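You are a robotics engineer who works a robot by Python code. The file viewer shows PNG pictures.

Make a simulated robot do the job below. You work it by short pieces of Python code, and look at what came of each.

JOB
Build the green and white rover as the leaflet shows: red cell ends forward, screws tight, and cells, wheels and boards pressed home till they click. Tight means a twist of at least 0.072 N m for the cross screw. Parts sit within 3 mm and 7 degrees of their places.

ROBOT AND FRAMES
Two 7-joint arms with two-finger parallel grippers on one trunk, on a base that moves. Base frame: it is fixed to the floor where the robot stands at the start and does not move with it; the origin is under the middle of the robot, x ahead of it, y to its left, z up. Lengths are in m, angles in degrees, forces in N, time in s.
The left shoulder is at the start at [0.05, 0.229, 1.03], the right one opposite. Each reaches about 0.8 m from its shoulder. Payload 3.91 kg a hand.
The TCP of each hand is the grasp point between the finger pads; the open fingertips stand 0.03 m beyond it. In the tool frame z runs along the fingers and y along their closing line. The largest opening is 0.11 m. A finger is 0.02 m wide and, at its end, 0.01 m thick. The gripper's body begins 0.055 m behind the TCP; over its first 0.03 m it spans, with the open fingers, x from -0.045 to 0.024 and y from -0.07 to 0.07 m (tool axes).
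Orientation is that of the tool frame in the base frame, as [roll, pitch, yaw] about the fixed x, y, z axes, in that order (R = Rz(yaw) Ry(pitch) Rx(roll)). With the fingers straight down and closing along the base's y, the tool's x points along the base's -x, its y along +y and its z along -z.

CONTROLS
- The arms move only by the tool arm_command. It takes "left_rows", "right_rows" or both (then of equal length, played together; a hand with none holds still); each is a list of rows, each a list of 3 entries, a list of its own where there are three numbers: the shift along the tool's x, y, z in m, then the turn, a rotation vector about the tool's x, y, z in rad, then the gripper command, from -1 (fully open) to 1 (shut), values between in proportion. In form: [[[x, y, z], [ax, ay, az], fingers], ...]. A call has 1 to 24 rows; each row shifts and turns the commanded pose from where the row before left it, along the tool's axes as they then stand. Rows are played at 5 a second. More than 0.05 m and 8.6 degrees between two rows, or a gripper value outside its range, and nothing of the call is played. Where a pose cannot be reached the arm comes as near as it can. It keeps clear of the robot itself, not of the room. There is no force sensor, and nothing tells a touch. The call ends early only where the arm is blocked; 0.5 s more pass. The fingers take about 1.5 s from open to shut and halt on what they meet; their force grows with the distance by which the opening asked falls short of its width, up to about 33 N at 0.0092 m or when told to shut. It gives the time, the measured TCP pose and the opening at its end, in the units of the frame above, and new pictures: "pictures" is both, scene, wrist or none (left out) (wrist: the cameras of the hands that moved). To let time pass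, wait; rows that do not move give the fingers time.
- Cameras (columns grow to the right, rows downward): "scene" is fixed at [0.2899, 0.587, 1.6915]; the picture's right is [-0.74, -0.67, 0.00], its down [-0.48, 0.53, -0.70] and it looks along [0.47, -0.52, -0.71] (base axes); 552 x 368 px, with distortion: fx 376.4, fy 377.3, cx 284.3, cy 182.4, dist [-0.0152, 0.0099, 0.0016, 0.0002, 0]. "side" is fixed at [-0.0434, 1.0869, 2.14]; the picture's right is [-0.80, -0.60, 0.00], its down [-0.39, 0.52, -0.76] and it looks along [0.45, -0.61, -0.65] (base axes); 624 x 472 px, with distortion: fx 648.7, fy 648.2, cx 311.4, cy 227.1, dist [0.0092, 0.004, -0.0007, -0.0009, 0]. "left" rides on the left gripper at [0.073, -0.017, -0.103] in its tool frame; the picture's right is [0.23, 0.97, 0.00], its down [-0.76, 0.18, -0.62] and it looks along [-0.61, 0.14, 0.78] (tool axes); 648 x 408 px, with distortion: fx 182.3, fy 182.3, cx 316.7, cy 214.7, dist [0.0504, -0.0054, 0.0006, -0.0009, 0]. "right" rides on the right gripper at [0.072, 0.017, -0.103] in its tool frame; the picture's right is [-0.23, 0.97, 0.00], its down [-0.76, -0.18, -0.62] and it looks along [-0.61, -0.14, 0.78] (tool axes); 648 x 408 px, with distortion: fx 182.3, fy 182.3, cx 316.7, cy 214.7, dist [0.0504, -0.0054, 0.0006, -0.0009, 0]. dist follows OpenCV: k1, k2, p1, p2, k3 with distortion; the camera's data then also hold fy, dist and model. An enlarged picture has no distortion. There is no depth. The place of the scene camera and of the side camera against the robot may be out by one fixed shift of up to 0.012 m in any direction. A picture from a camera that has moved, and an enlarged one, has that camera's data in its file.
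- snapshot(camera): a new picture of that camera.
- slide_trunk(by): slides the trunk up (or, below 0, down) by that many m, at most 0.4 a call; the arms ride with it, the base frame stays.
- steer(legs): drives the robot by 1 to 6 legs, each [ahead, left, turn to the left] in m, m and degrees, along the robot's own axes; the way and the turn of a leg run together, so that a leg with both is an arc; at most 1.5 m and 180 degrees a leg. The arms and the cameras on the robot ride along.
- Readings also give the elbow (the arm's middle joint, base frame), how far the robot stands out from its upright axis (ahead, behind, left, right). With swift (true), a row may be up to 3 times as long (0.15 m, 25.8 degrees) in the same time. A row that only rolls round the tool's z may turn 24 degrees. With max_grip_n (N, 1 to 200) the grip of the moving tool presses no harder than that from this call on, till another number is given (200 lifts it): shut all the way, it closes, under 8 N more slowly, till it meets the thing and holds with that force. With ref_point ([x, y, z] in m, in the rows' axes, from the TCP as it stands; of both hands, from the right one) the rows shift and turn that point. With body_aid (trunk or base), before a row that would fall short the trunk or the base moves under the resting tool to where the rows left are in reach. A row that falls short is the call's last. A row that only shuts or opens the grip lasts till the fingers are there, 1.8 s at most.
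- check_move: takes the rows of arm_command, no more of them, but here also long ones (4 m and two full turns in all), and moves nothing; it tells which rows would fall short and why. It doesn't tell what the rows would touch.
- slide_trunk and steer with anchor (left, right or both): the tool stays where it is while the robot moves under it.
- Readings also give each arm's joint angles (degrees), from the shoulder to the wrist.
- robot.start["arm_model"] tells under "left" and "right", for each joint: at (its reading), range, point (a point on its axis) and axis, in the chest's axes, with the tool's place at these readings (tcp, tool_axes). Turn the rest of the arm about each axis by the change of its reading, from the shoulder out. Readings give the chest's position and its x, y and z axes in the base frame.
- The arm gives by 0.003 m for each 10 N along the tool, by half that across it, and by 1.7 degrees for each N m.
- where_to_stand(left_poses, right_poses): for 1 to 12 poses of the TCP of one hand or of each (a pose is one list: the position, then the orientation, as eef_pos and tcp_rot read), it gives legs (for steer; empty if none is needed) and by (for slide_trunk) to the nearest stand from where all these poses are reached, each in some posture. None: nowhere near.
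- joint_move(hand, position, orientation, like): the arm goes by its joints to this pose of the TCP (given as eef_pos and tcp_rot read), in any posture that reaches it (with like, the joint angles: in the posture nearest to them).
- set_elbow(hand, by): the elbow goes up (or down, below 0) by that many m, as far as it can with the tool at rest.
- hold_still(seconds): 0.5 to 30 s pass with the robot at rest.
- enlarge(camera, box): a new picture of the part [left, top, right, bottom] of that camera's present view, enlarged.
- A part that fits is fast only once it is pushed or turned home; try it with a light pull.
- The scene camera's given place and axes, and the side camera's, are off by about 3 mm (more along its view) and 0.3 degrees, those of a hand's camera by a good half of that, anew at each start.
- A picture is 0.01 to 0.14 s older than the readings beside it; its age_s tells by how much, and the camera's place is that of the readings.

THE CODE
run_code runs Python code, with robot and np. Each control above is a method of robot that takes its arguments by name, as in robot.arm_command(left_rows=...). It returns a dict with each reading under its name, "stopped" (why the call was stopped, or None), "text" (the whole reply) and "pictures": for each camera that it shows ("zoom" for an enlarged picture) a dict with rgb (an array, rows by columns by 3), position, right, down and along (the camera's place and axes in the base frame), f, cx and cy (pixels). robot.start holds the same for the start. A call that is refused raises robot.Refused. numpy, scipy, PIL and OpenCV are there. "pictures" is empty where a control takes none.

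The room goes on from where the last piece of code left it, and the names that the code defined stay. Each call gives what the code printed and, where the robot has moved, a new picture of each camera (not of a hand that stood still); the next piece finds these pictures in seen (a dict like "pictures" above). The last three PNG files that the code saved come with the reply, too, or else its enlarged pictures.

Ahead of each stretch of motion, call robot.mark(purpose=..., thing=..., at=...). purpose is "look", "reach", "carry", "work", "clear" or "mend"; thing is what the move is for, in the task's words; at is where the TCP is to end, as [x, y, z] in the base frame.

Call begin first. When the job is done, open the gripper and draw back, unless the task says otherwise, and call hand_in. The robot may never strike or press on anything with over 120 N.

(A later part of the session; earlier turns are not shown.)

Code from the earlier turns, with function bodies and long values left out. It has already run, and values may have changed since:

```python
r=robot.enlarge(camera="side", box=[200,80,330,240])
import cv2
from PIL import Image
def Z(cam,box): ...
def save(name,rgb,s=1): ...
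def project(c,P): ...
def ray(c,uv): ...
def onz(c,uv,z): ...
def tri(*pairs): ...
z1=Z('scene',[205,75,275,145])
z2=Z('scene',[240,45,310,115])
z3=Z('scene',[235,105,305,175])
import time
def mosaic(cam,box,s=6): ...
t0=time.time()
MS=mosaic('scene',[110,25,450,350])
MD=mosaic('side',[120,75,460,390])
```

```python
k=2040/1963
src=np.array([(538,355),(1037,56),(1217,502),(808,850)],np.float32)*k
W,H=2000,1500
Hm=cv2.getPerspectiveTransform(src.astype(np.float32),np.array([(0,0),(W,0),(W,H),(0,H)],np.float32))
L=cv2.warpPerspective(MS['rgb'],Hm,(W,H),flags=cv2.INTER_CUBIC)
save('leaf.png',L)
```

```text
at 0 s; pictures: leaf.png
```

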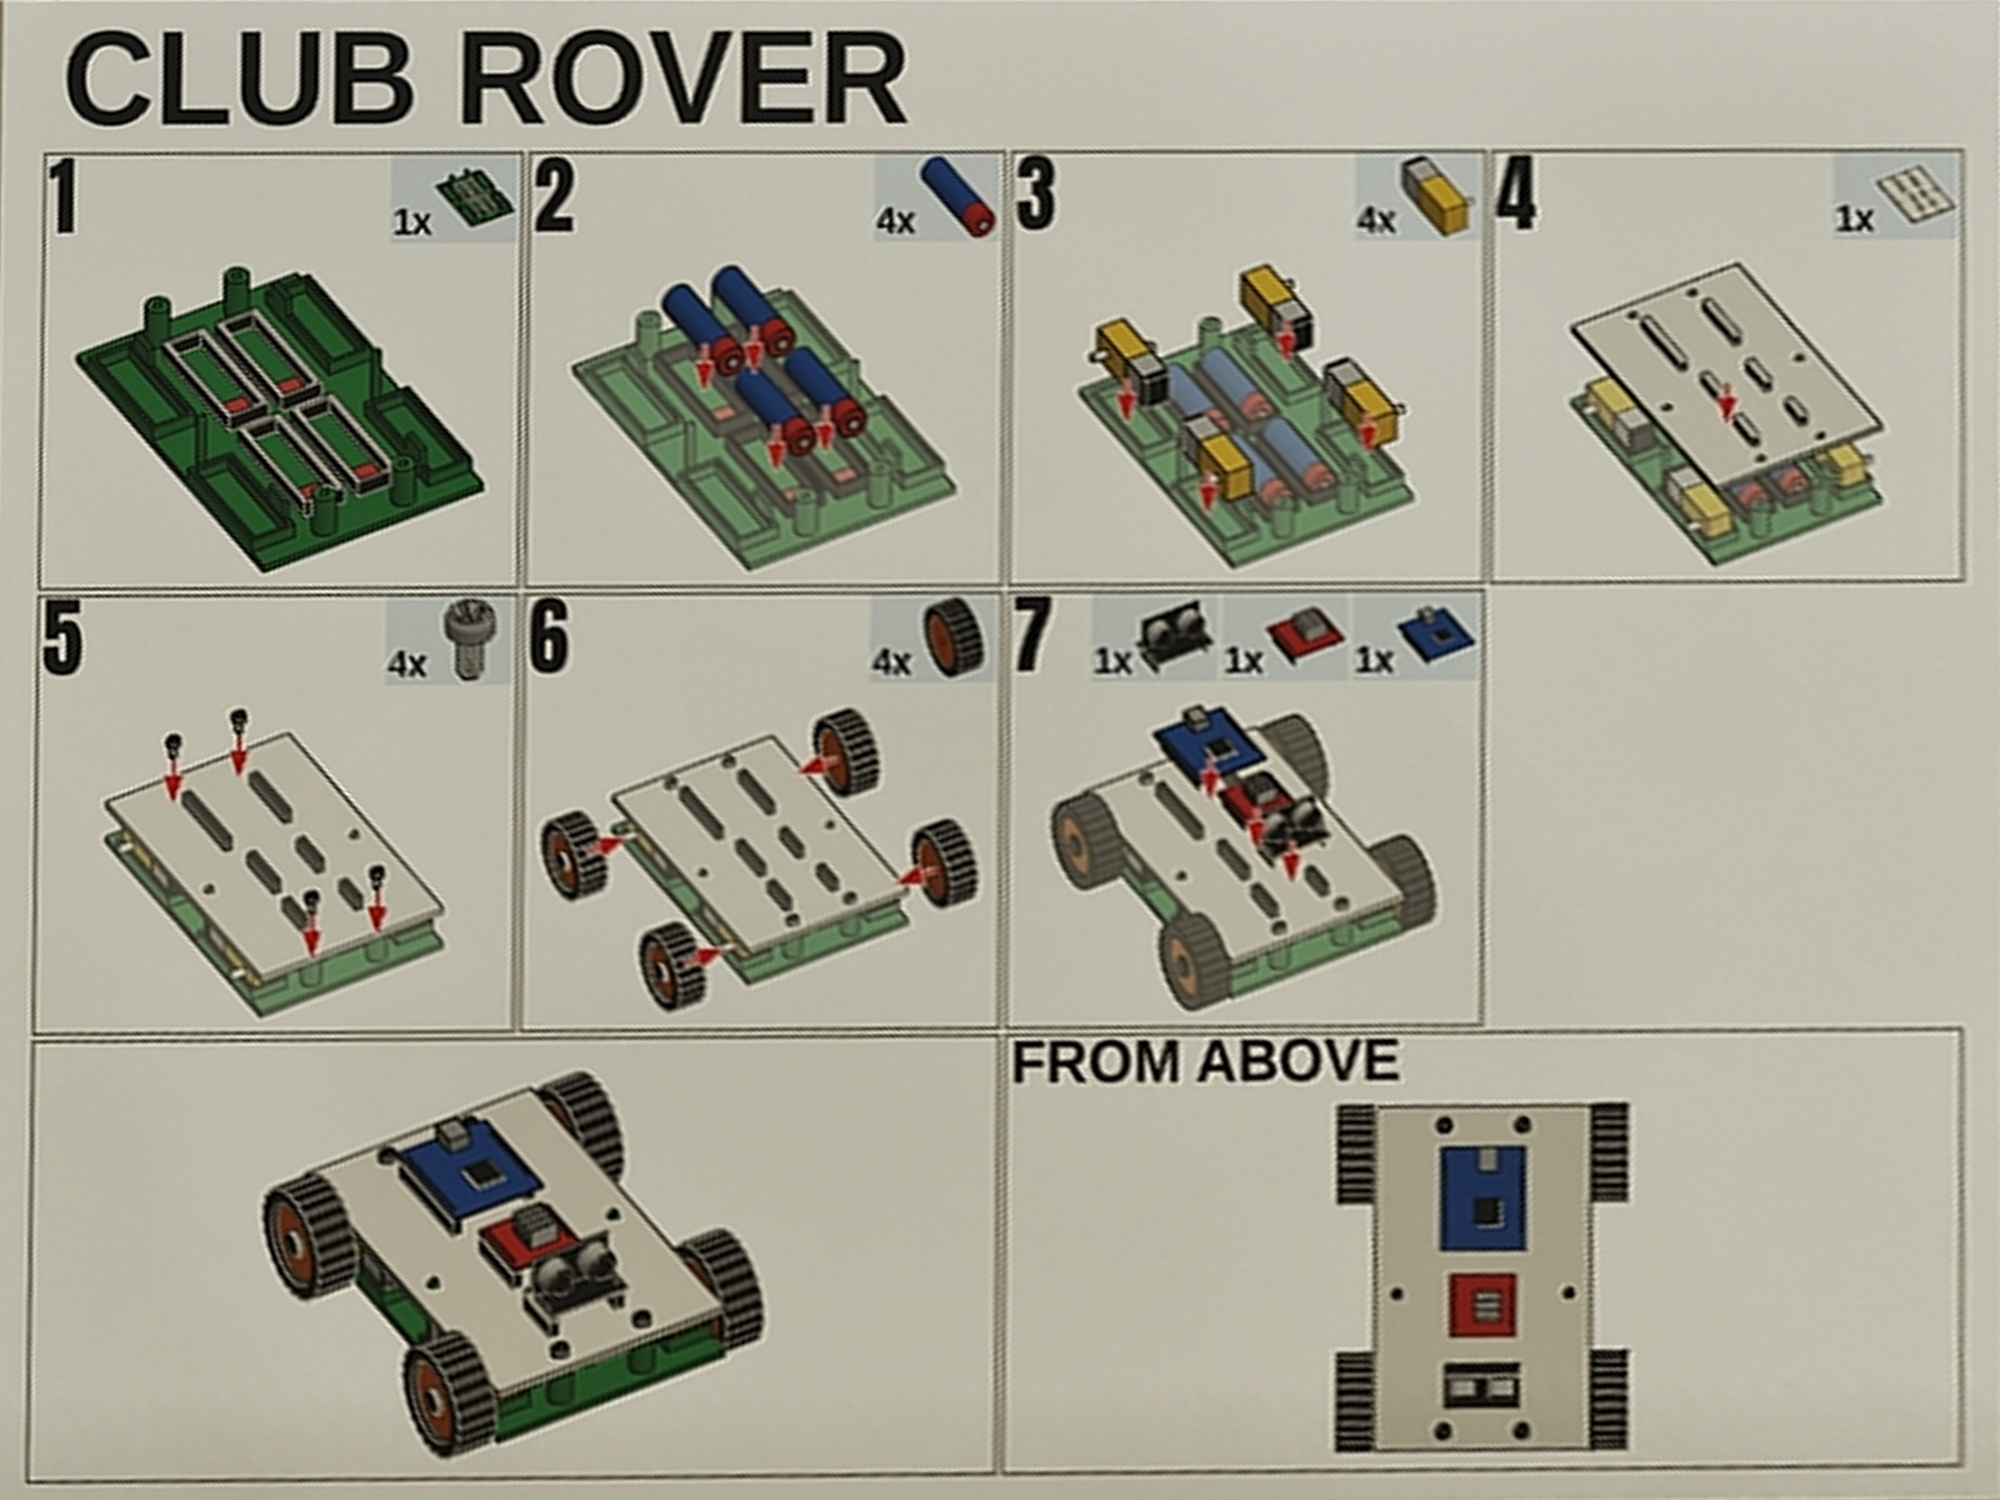

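View /workdir/runs/start0/leaf.png

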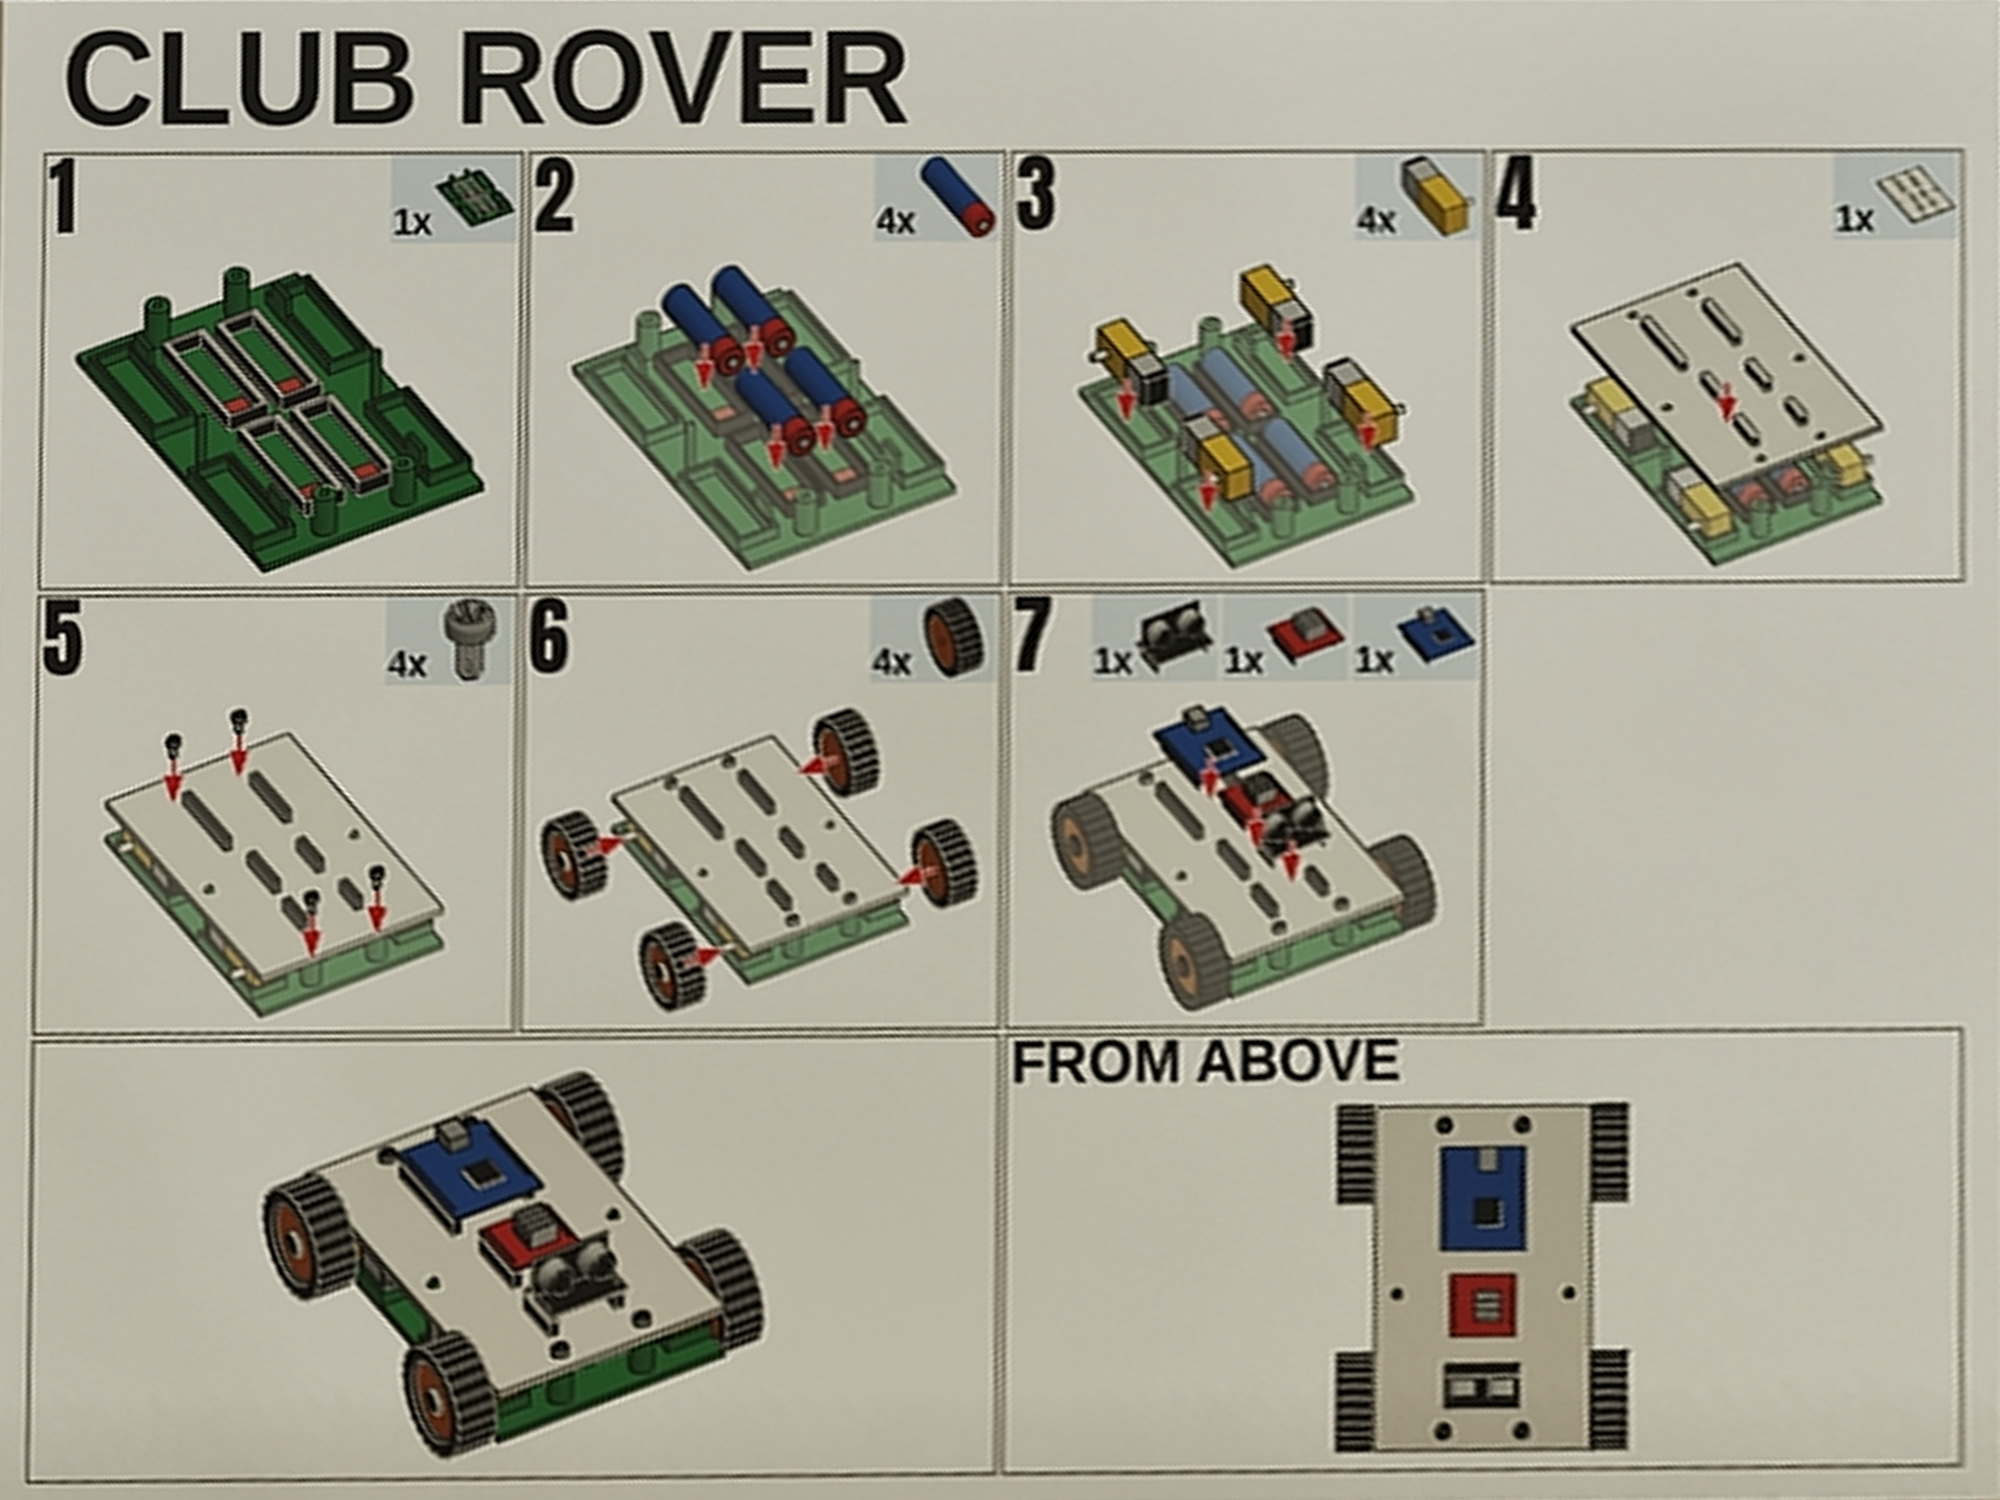

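```python
def mosaic(cam,box,s=6,c0=None):
    c0=robot.start['pictures'][cam]; H,W=c0['rgb'].shape[:2]
    w,h=W/s,H/s
    l,t,r,b=box
    f=c0['f']*s
    cx=(c0['cx']-l)*s; cy=(c0['cy']-t)*s
    out=np.zeros((int((b-t)*s),int((r-l)*s),3),np.float32); wt=np.zeros(out.shape[:2],np.float32)
    nx=int(np.ceil((r-l-w)/(w*0.85)))+1; ny=int(np.ceil((b-t-h)/(h*0.85)))+1
    for y in np.linspace(t,max(t,b-h),max(ny,1)):
        for x in np.linspace(l,max(l,r-w),max(nx,1)):
            z=Z(cam,[int(round(x)),int(round(y)),int(min(W,round(x)+np.floor(w))),int(min(H,round(y)+np.floor(h)))])
            k=f/z['f']
            M=np.array([[k,0,cx-k*z['cx']],[0,k,cy-k*z['cy']]])
            im=z['rgb'].astype(np.float32); hh,ww=im.shape[:2]
            m=np.minimum.outer(np.minimum(np.arange(hh),np.arange(hh)[::-1]),np.minimum(np.arange(ww),np.arange(ww)[::-1])).astype(np.float32)
            m=np.clip(m-1,0,20)
            wi=cv2.warpAffine(m,M,out.shape[1::-1]); 
            out+=cv2.warpAffine(im,M,out.shape[1::-1],flags=cv2.INTER_CUBIC)*wi[...,None]; wt+=wi
    out=np.clip(out/np.maximum(wt,1e-6)[...,None],0,255).astype(np.uint8)
    return dict(rgb=out,position=z['position'],right=z['right'],down=z['down'],along=z['along'],f=f,cx=cx,cy=cy)
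ML0=Z('left',[245,170,353,238]); MR0=Z('right',[305,178,413,246]); MR1=Z('right',[420,140,528,208])
save('a.png',ML0['rgb'],1.5);save('b.png',MR0['rgb'],1.5);save('c.png',MR1['rgb'],1.5)
for m in (ML0,MR0,MR1): print({a:(b if a!='rgb' else b.shape) for a,b in m.items()})
```

```text
{'position': array([0.3392, 0.0491, 1.2341]), 'right': array([-0.2284,  0.9736, -0.0002]), 'down': array([0.7614, 0.1786, 0.6232]), 'along': array([ 0.6068,  0.1421, -0.782 ]), 'f': 1100.2, 'cx': 429.0, 'cy': 269.5, 'age_s': 0.126, 'rgb': (411, 648, 3)}
{'position': array([ 0.3193, -0.2465,  1.3132]), 'right': array([ 0.2276,  0.9737, -0.0005]), 'down': array([ 0.7617, -0.1778,  0.623 ]), 'along': array([ 0.6066, -0.1422, -0.7822]), 'f': 1102.1, 'cx': 71.7, 'cy': 221.6, 'age_s': 0.11, 'rgb': (411, 648, 3)}
{'position': array([ 0.3193, -0.2465,  1.3132]), 'right': array([ 0.2276,  0.9737, -0.0005]), 'down': array([ 0.7617, -0.1778,  0.623 ]), 'along': array([ 0.6066, -0.1422, -0.7822]), 'f': 1123.1, 'cx': -607.6, 'cy': 450.7, 'age_s': 0.11, 'rgb': (411, 648, 3)}
at 0 s; pictures: a.png, b.png, c.png
```

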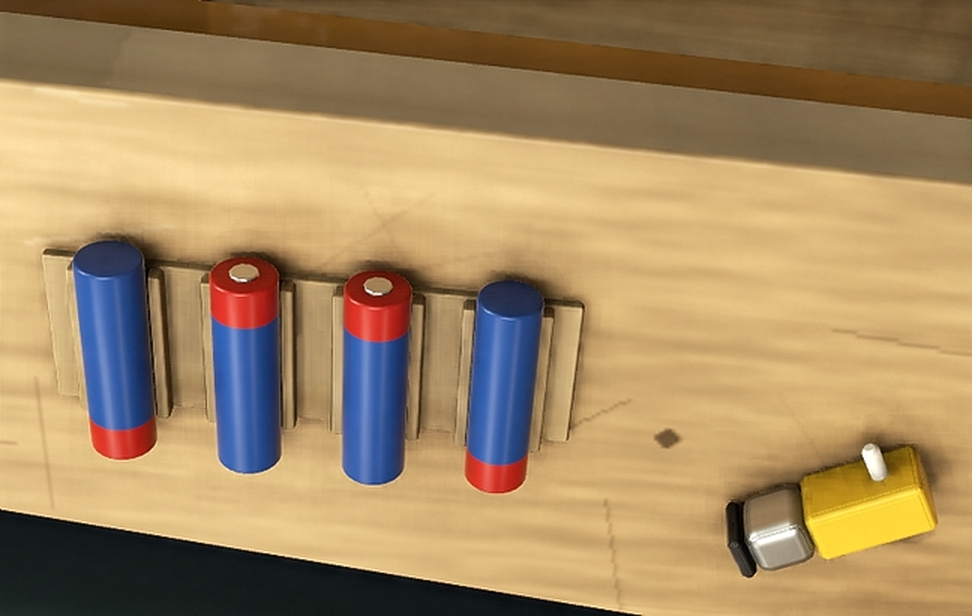

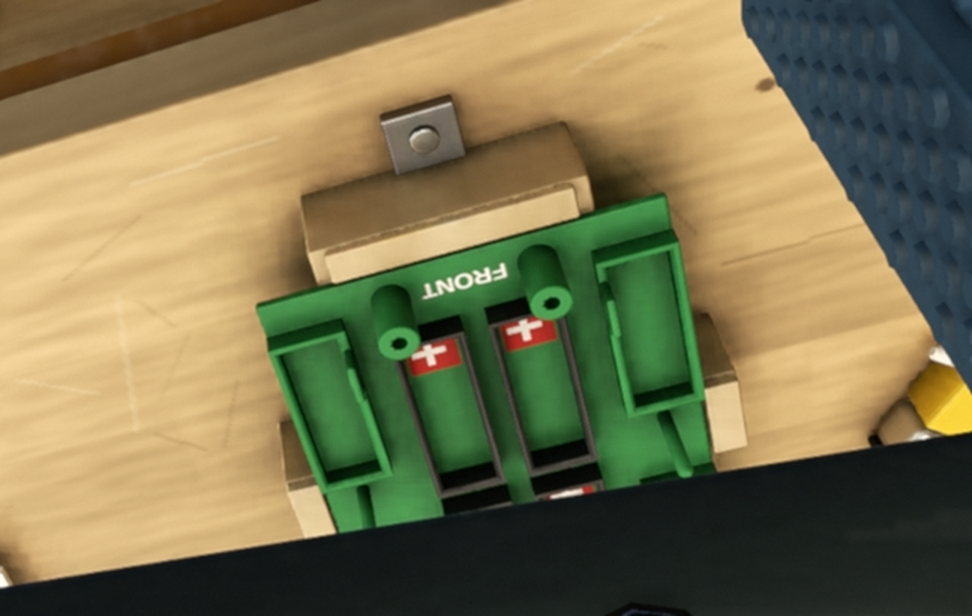

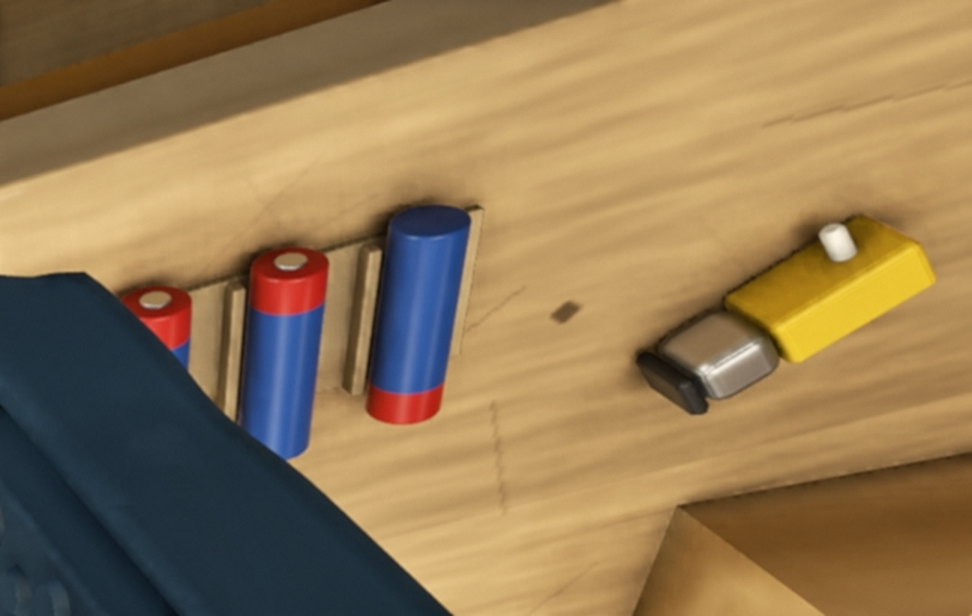

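```python
ks=2040/1963; kd=2040/1995
def S(u,v): return (MS,((u+.5)*ks-.5,(v+.5)*ks-.5))
def D(u,v): return (MD,((u+.5)*kd-.5,(v+.5)*kd-.5))
def Q(c,u,v,s=1.5): return (c,((u+.5)/s-.5,(v+.5)/s-.5))
pts={'dot':[Q(ML0,667,438),Q(MR1,566,312),S(1101,1289),D(1152,1335)],
'nub2':[Q(ML0,244,273),Q(MR1,154,299),S(1341,1153),D(1384,1191)],
'nub3':[Q(ML0,378,287),Q(MR1,290,261),S(1303,1203),D(1349,1241)],
'shaft':[Q(ML0,869,449),Q(MR1,832,231),S(1051,1378),D(1112,1414)],
'dot2':[Q(MR0,766,85),S(1419,1022),D(1460,1064)],
'bolt':[Q(MR0,424,141),S(1553,906),D(1595,939)],
'postFR':[Q(MR0,398,344),S(1527,783),D(1557,811)],
'postFL':[Q(MR0,550,303),S(1487,834),D(1516,864)],
}
for n,p in pts.items():
    print(n,tri(*p), tri(*p[:2])[0], tri(p[0],p[-2]),tri(*p[-2:]))
```

```text
dot (array([0.6466, 0.1292, 0.8534]), [0.0013898418969205812, 0.005142121258199351, 0.003932028610370426, 0.0055619975211513425]) [0.6394 0.1265 0.8583] (array([0.6452, 0.1271, 0.8559]), [0.0014546008114017653, 0.0014546008114017365]) (array([0.6593, 0.1153, 0.8334]), [0.003428875447899528, 0.0034288754478997343])
nub2 (array([0.6052, 0.0016, 0.8681]), [0.001074403062166514, 0.005166079434288669, 0.004633360274470859, 0.005868226478268687]) [0.601  0.0016 0.8689] (array([0.6027, 0.0012, 0.8731]), [0.0021136339528986074, 0.0021136339528985875]) (array([ 0.6127, -0.0073,  0.8588]), [0.004211872731331898, 0.004211872731331972])
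nub3 (array([0.6012, 0.0373, 0.8677]), [0.0007070564959198935, 0.004732522964074318, 0.004516361094968445, 0.005446544009359009]) [0.5969 0.0368 0.8695] (array([0.599 , 0.0364, 0.8725]), [0.0016923107704350715, 0.0016923107704349691]) (array([0.6117, 0.0233, 0.8505]), [0.004025260495896008, 0.004025260495895914])
shaft (array([0.6279, 0.1856, 0.8643]), [0.001199889433636987, 0.004577887876402477, 0.0036923225685056367, 0.0048640916431791185]) [0.6212 0.1818 0.8697] (array([0.6269, 0.1833, 0.8666]), [0.0011519027202241351, 0.0011519027202240642]) (array([0.64  , 0.1728, 0.844 ]), [0.002949195493743683, 0.0029491954937437884])
dot2 (array([ 0.6308, -0.1041,  0.8554]), [0.005621177548019495, 0.004398928982151178, 0.005413541238746889]) [ 0.6268 -0.1052  0.8581] (array([ 0.6268, -0.1052,  0.8581]), [0.003832729582999803, 0.003832729582999557]) (array([ 0.6318, -0.1019,  0.8599]), [0.004047939676460965, 0.004047939676461037])
bolt (array([ 0.6209, -0.2131,  0.8651]), [0.0058341441110682365, 0.004377195250094993, 0.005386632055613602]) [ 0.6168 -0.2135  0.868 ] (array([ 0.6168, -0.2135,  0.868 ]), [0.004048555235657324, 0.004048555235657546]) (array([ 0.6097, -0.1841,  0.8961]), [0.003587534679622682, 0.0035875346796227425])
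postFR (array([ 0.6605, -0.2334,  0.9154]), [0.0061877148741501485, 0.004805144983575216, 0.005345343314937757]) [ 0.656  -0.2335  0.9181] (array([ 0.656 , -0.2335,  0.9181]), [0.004502280257891796, 0.004502280257891721]) (array([ 0.6345, -0.1766,  0.9709]), [0.003206436418181199, 0.003206436418181218])
postFL (array([ 0.6548, -0.1861,  0.9154]), [0.006021569480644453, 0.004621910686005703, 0.005572831115679292]) [ 0.6503 -0.1866  0.9179] (array([ 0.6503, -0.1866,  0.9179]), [0.004189882232862035, 0.004189882232861995]) (array([ 0.6334, -0.1402,  0.9627]), [0.0035795276677032866, 0.0035795276677030264])
at 0 s; pictures: none, as the robot has not moved
```

```python
def ortho(c,xr,yr,z,res=0.0005,grid=0.05,label=True):
    # up = +x, left = +y
    xs=np.arange(xr[1],xr[0],-res); ys=np.arange(yr[1],yr[0],-res)
    X,Y=np.meshgrid(xs,ys,indexing='ij')
    uv=project(c,np.stack([X.ravel(),Y.ravel(),np.full(X.size,z)],1)).astype(np.float32)
    im=cv2.remap(c['rgb'],uv[:,0].reshape(X.shape),uv[:,1].reshape(X.shape),cv2.INTER_CUBIC)
    im=np.ascontiguousarray(im)
    if grid:
        ov=im.copy()
        for x in np.arange(np.ceil(xr[0]/grid)*grid,xr[1],grid):
            r=int(round((xr[1]-x)/res)); cv2.line(ov,(0,r),(im.shape[1],r),(0,255,255),1)
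        for y in np.arange(np.ceil(yr[0]/grid)*grid,yr[1],grid):
            q=int(round((yr[1]-y)/res)); cv2.line(ov,(q,0),(q,im.shape[0]),(0,255,255),1)
        im=cv2.addWeighted(im,0.7,ov,0.3,0)
        if label:
          for x in np.arange(np.ceil(xr[0]/grid)*grid,xr[1],grid):
            r=int(round((xr[1]-x)/res)); cv2.putText(im,'%.3f'%x,(2,r-2),0,0.4,(255,0,255),1)
          for y in np.arange(np.ceil(yr[0]/grid)*grid,yr[1],grid):
            q=int(round((yr[1]-y)/res)); cv2.putText(im,'%.3f'%y,(q+2,12),0,0.4,(255,0,255),1)
    return im
save('a.png',ortho(MS,(0.52,1.15),(-0.78,0.48),0.862,res=0.0007))
```

```text
at 0 s; pictures: a.png
```

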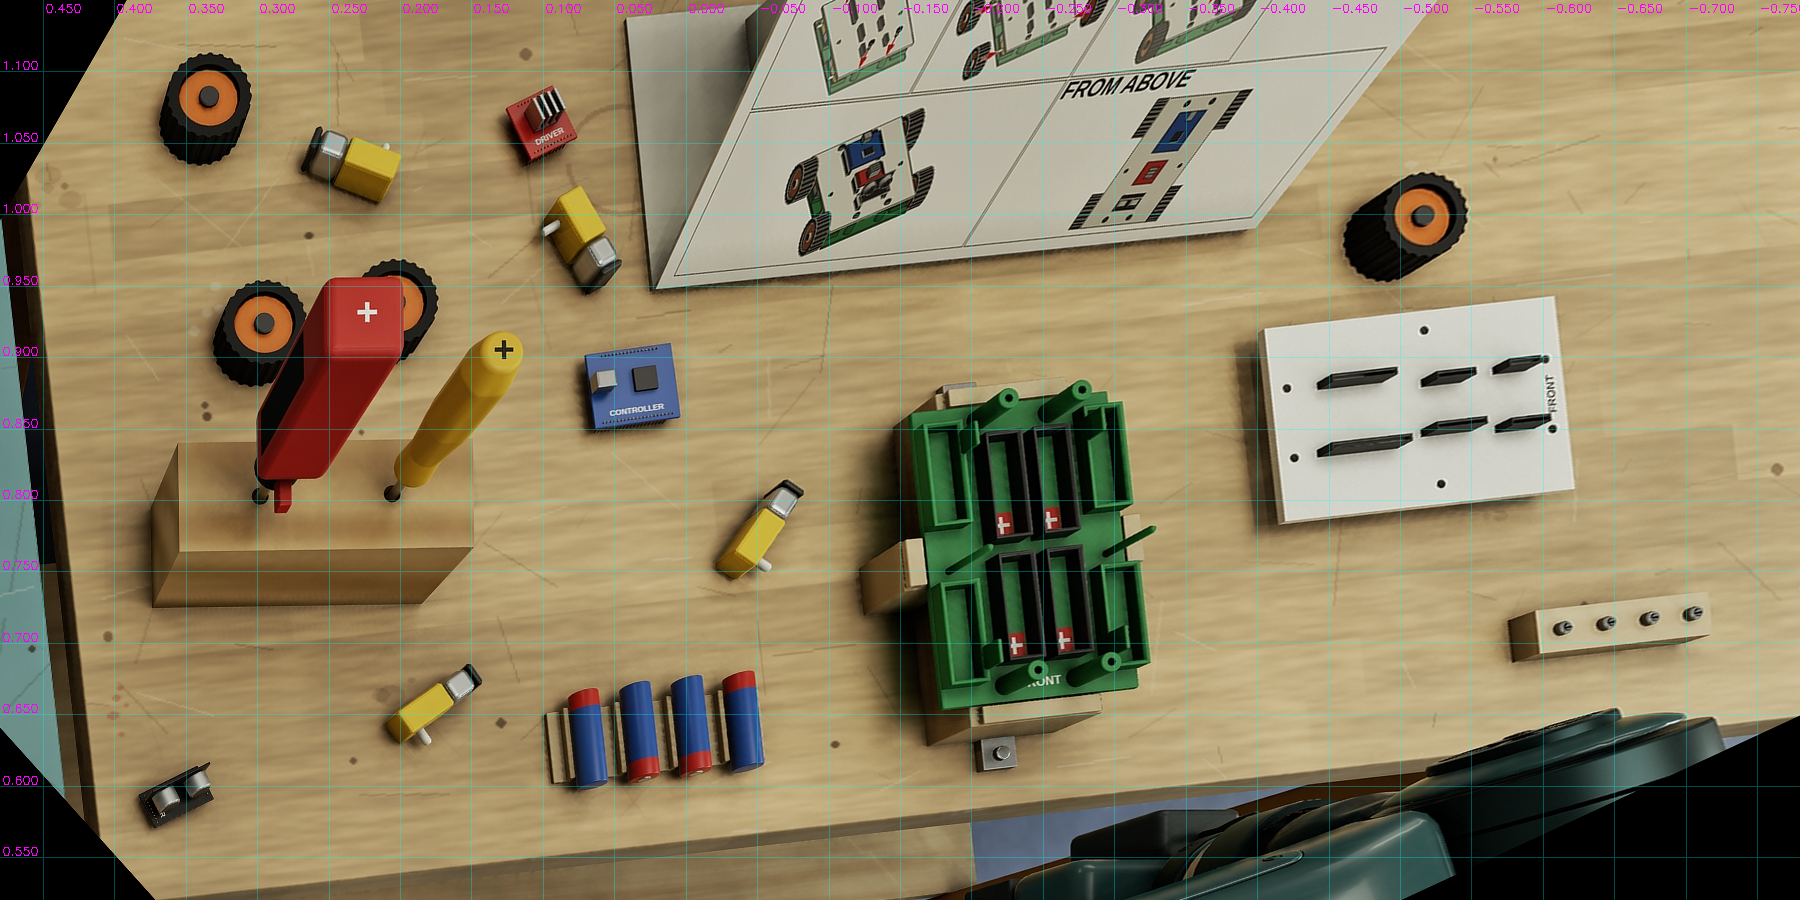

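```python
a=Z('right',[520,175,648,275]); save('a.png',a['rgb'],1.6)
save('b.png',np.concatenate([MS['rgb'][1000:1450,440:900],MD['rgb'][1020:1470,540:1000]],1),1.6)
save('c.png',np.concatenate([MS['rgb'][430:610,1760:1960],MD['rgb'][410:590,1800:2000]],1),3.5)
```

```text
at 0 s; pictures: a.png, b.png, c.png
```

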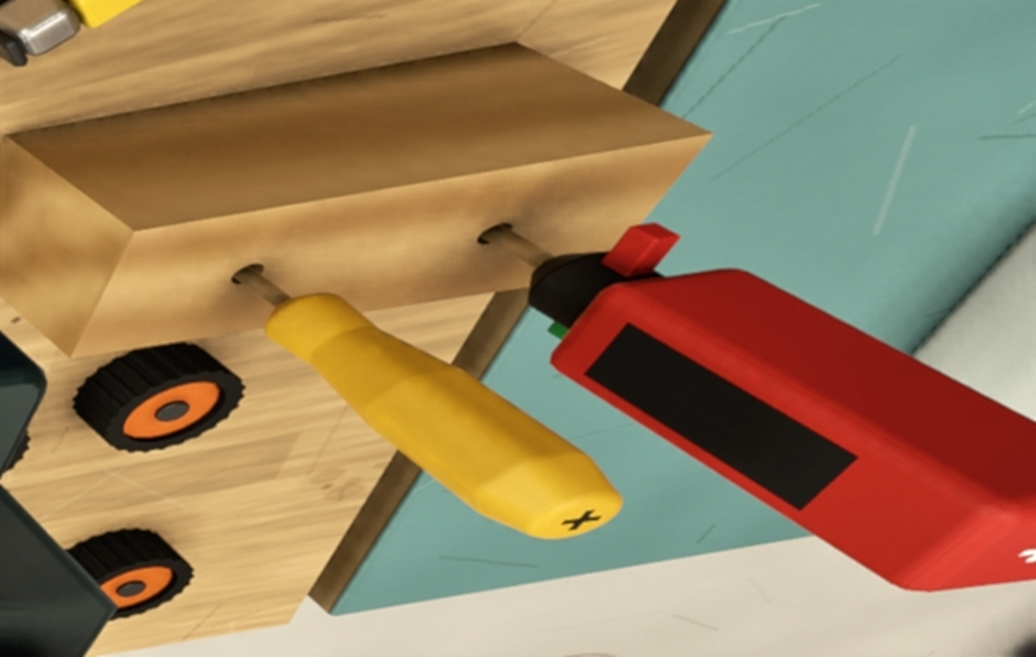

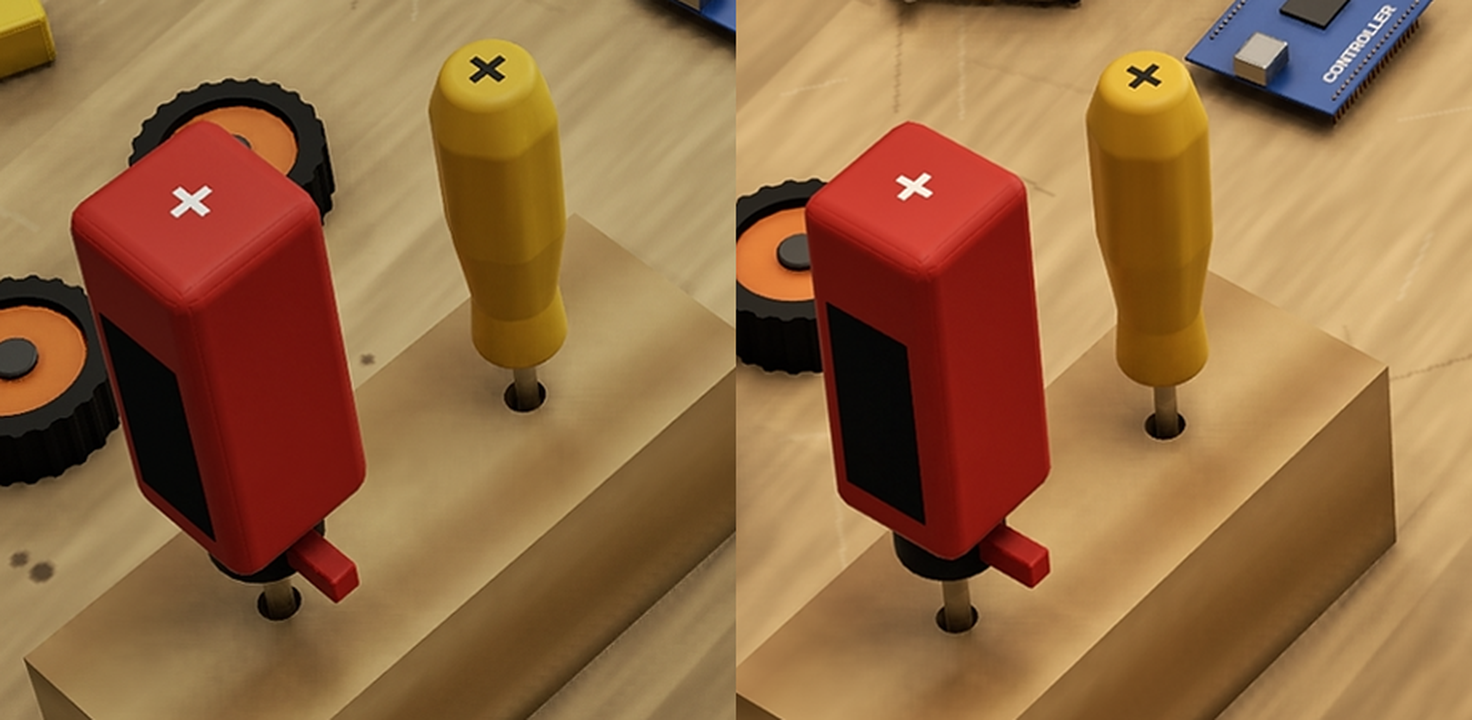

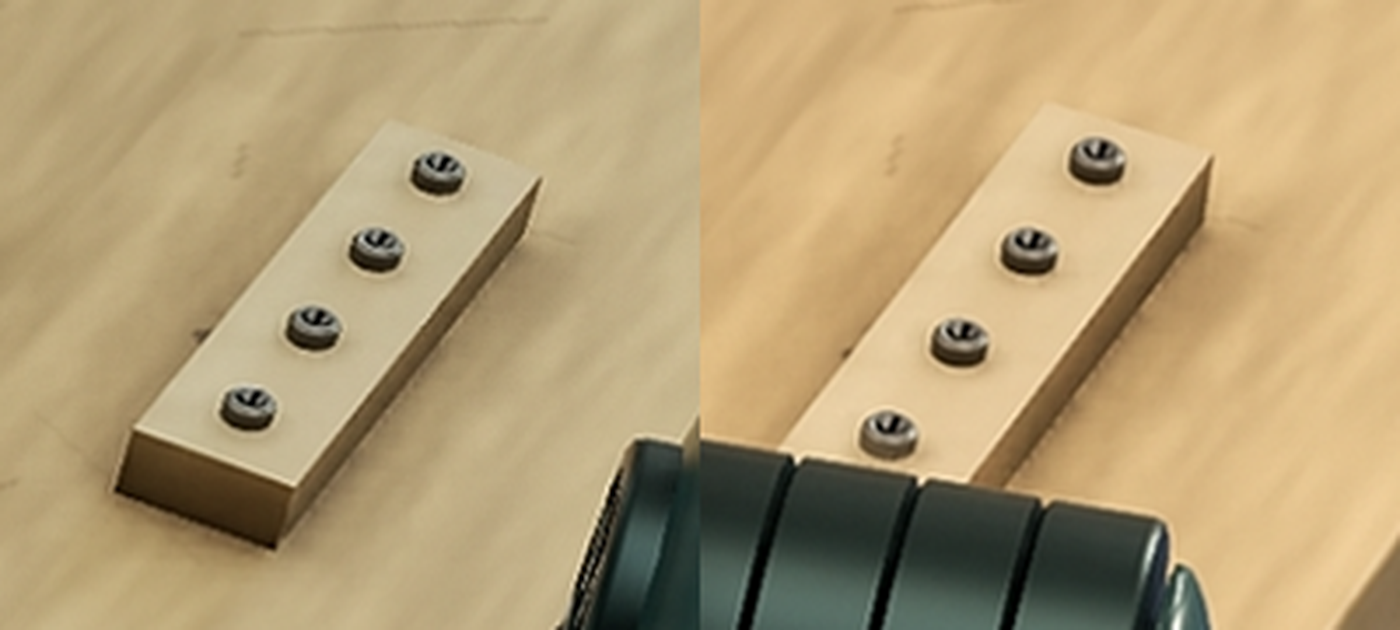

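```python
c=robot.start['pictures']['left']
for uv in [(342,22),(378,22),(360,25),(345,2),(380,2),(280,1)]: print(uv,onz(c,uv,0.0),onz(c,uv,0.1))
a=Z('left',[250,0,470,138]); save('a.png',a['rgb'],1.3)
a=Z('side',[400,260,624,472]); save('b.png',a['rgb'],1.3)
def P(x,y,z,yaw=180,pitch=0): return [x,y,z,180,pitch,yaw]
for nm,l,r in [('chassis L',[P(0.70,-0.2,0.92),P(0.83,-0.2,0.92)],None),('farwheel',[P(1.066,0.34,0.89)],None),('driver',[P(1.06,0.11,0.89)],None),('wheelR',None,[P(0.98,-0.485,0.89)]),('cells',[P(0.63,0.07,0.89),P(0.83,-0.2,0.92)],None)]:
    try:
        kw={}
        if l: kw['left_poses']=l
        if r: kw['right_poses']=r
        print(nm,robot.where_to_stand(**kw)['text'])
    except Exception as e: print(nm,e)
```

```text
(342, 22) [0.1695 0.129  0.    ] [0.1833 0.1226 0.1   ]
(378, 22) [0.1335 0.2898 0.    ] [0.1502 0.2703 0.1   ]
(360, 25) [0.1599 0.213  0.    ] [0.1744 0.1997 0.1   ]
(345, 2) [0.1119 0.1234 0.    ] [0.1303 0.1174 0.1   ]
(380, 2) [0.0786 0.2721 0.    ] [0.0997 0.2541 0.1   ]
(280, 1) [ 0.1745 -0.1528  0.    ] [ 0.1879 -0.1365  0.1   ]
chassis L legs: [[0.3, -0.225, 0.0], [0.0, 0.0, -15.0]]
by: 0.0
farwheel legs: None
by: None
driver legs: [[0.3, 0.0, 0.0], [0.0, 0.0, -60.0]]
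by: 0.0
wheelR legs: [[0.3, -0.3, 0.0], [0.0, 0.0, 60.0]]
by: 0.0
cells legs: [[0.3, -0.225, 0.0], [0.0, 0.0, -15.0]]
by: 0.0
at 0 s; pictures: scene, side, a.png, b.png
```

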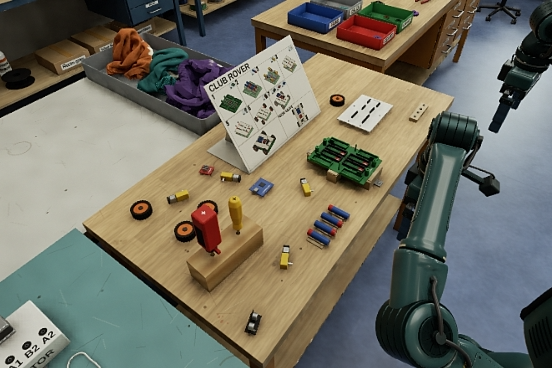

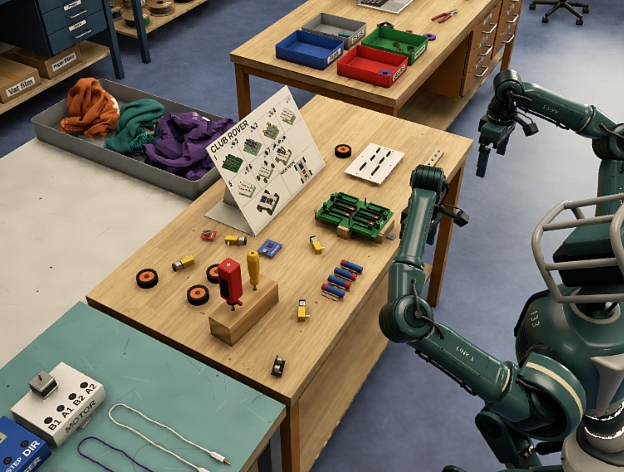

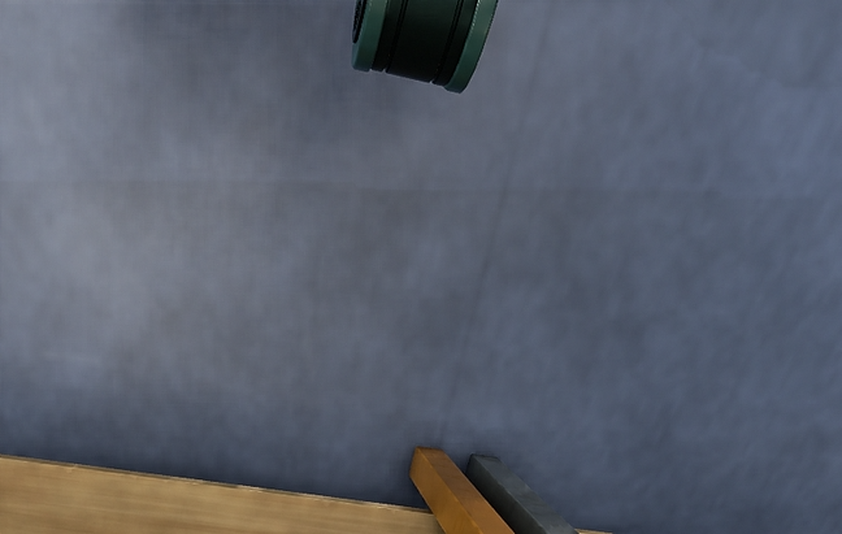

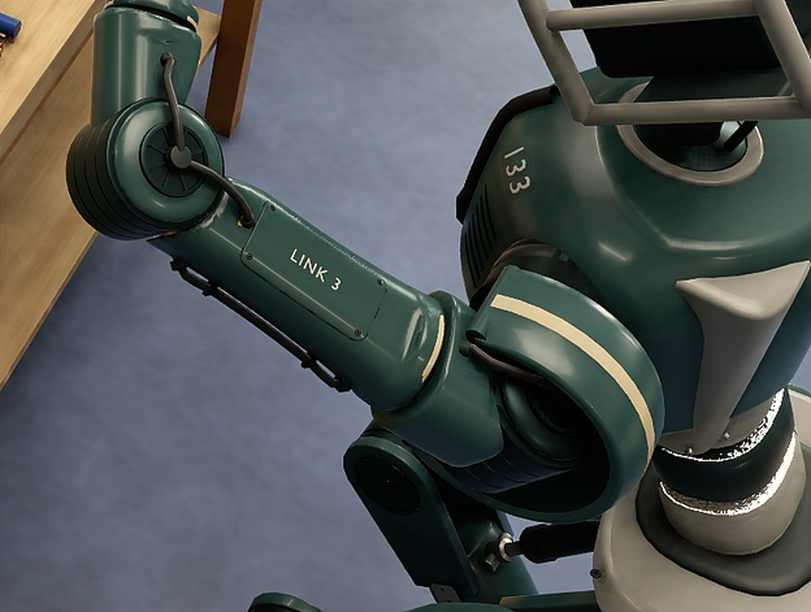

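```python
cl=robot.start['pictures']['left'];cr=robot.start['pictures']['right'];cs=robot.start['pictures']['scene'];cd=robot.start['pictures']['side']
print('knee',tri((cl,(358,22)),(cr,(338,14))))
print('leg L foot',onz(cl,(358,124),0),onz(cl,(368,124),0),onz(cr,(436,92),0),onz(cr,(432,79),0))
print('leg R foot',onz(cl,(152,92),0),onz(cl,(152,102),0),onz(cr,(252,151),0),onz(cd,(430,291),0))
print('shelf corner R',tri((cl,(122,108)),(cr,(246,172)),S(1680,1012)))
for z in (0.15,0.2,0.25): print(z,onz(cl,(122,108),z),onz(cl,(250,131),z),onz(cl,(360,141),z),onz(*S(1678,1040),z),onz(*S(1130,1870),z))
print('table edge',onz(*S(940,1872),0.86),onz(*S(1640,920),0.86),onz(*S(1960,490),0.86))
save('a.png',cl['rgb'],2)
```

```text
knee (array([ 0.6575, -0.3803,  3.7196]), [0.1363075694876281, 0.1363075694876281])
leg L foot [0.5452 0.3579 0.    ] [0.5318 0.4176 0.    ] [0.6016 0.405  0.    ] [0.5319 0.3721 0.    ]
leg R foot [ 0.6683 -0.795   0.    ] [ 0.7195 -0.8105  0.    ] [ 0.6666 -0.8023  0.    ] [ 0.741 -0.866  0.   ]
shelf corner R (array([ 0.7215, -0.8075,  0.2148]), [0.007861982970114484, 0.0038026901696799316, 0.004716878738994159])
0.15 [ 0.7388 -0.8534  0.15  ] [ 0.6907 -0.2453  0.15  ] [0.5999 0.3641 0.15  ] [ 0.7263 -0.8423  0.15  ] [0.62   0.0927 0.15  ]
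0.2 [ 0.7204 -0.8118  0.2   ] [ 0.6745 -0.2317  0.2   ] [0.5879 0.3496 0.2   ] [ 0.7122 -0.7959  0.2   ] [0.6093 0.1087 0.2   ]
0.25 [ 0.7019 -0.7702  0.25  ] [ 0.6583 -0.2181  0.25  ] [0.5758 0.3351 0.25  ] [ 0.698  -0.7496  0.25  ] [0.5986 0.1248 0.25  ]
table edge [0.5203 0.3686 0.86  ] [ 0.5839 -0.2462  0.86  ] [ 0.633 -0.742  0.86 ]
at 0 s; pictures: a.png
```

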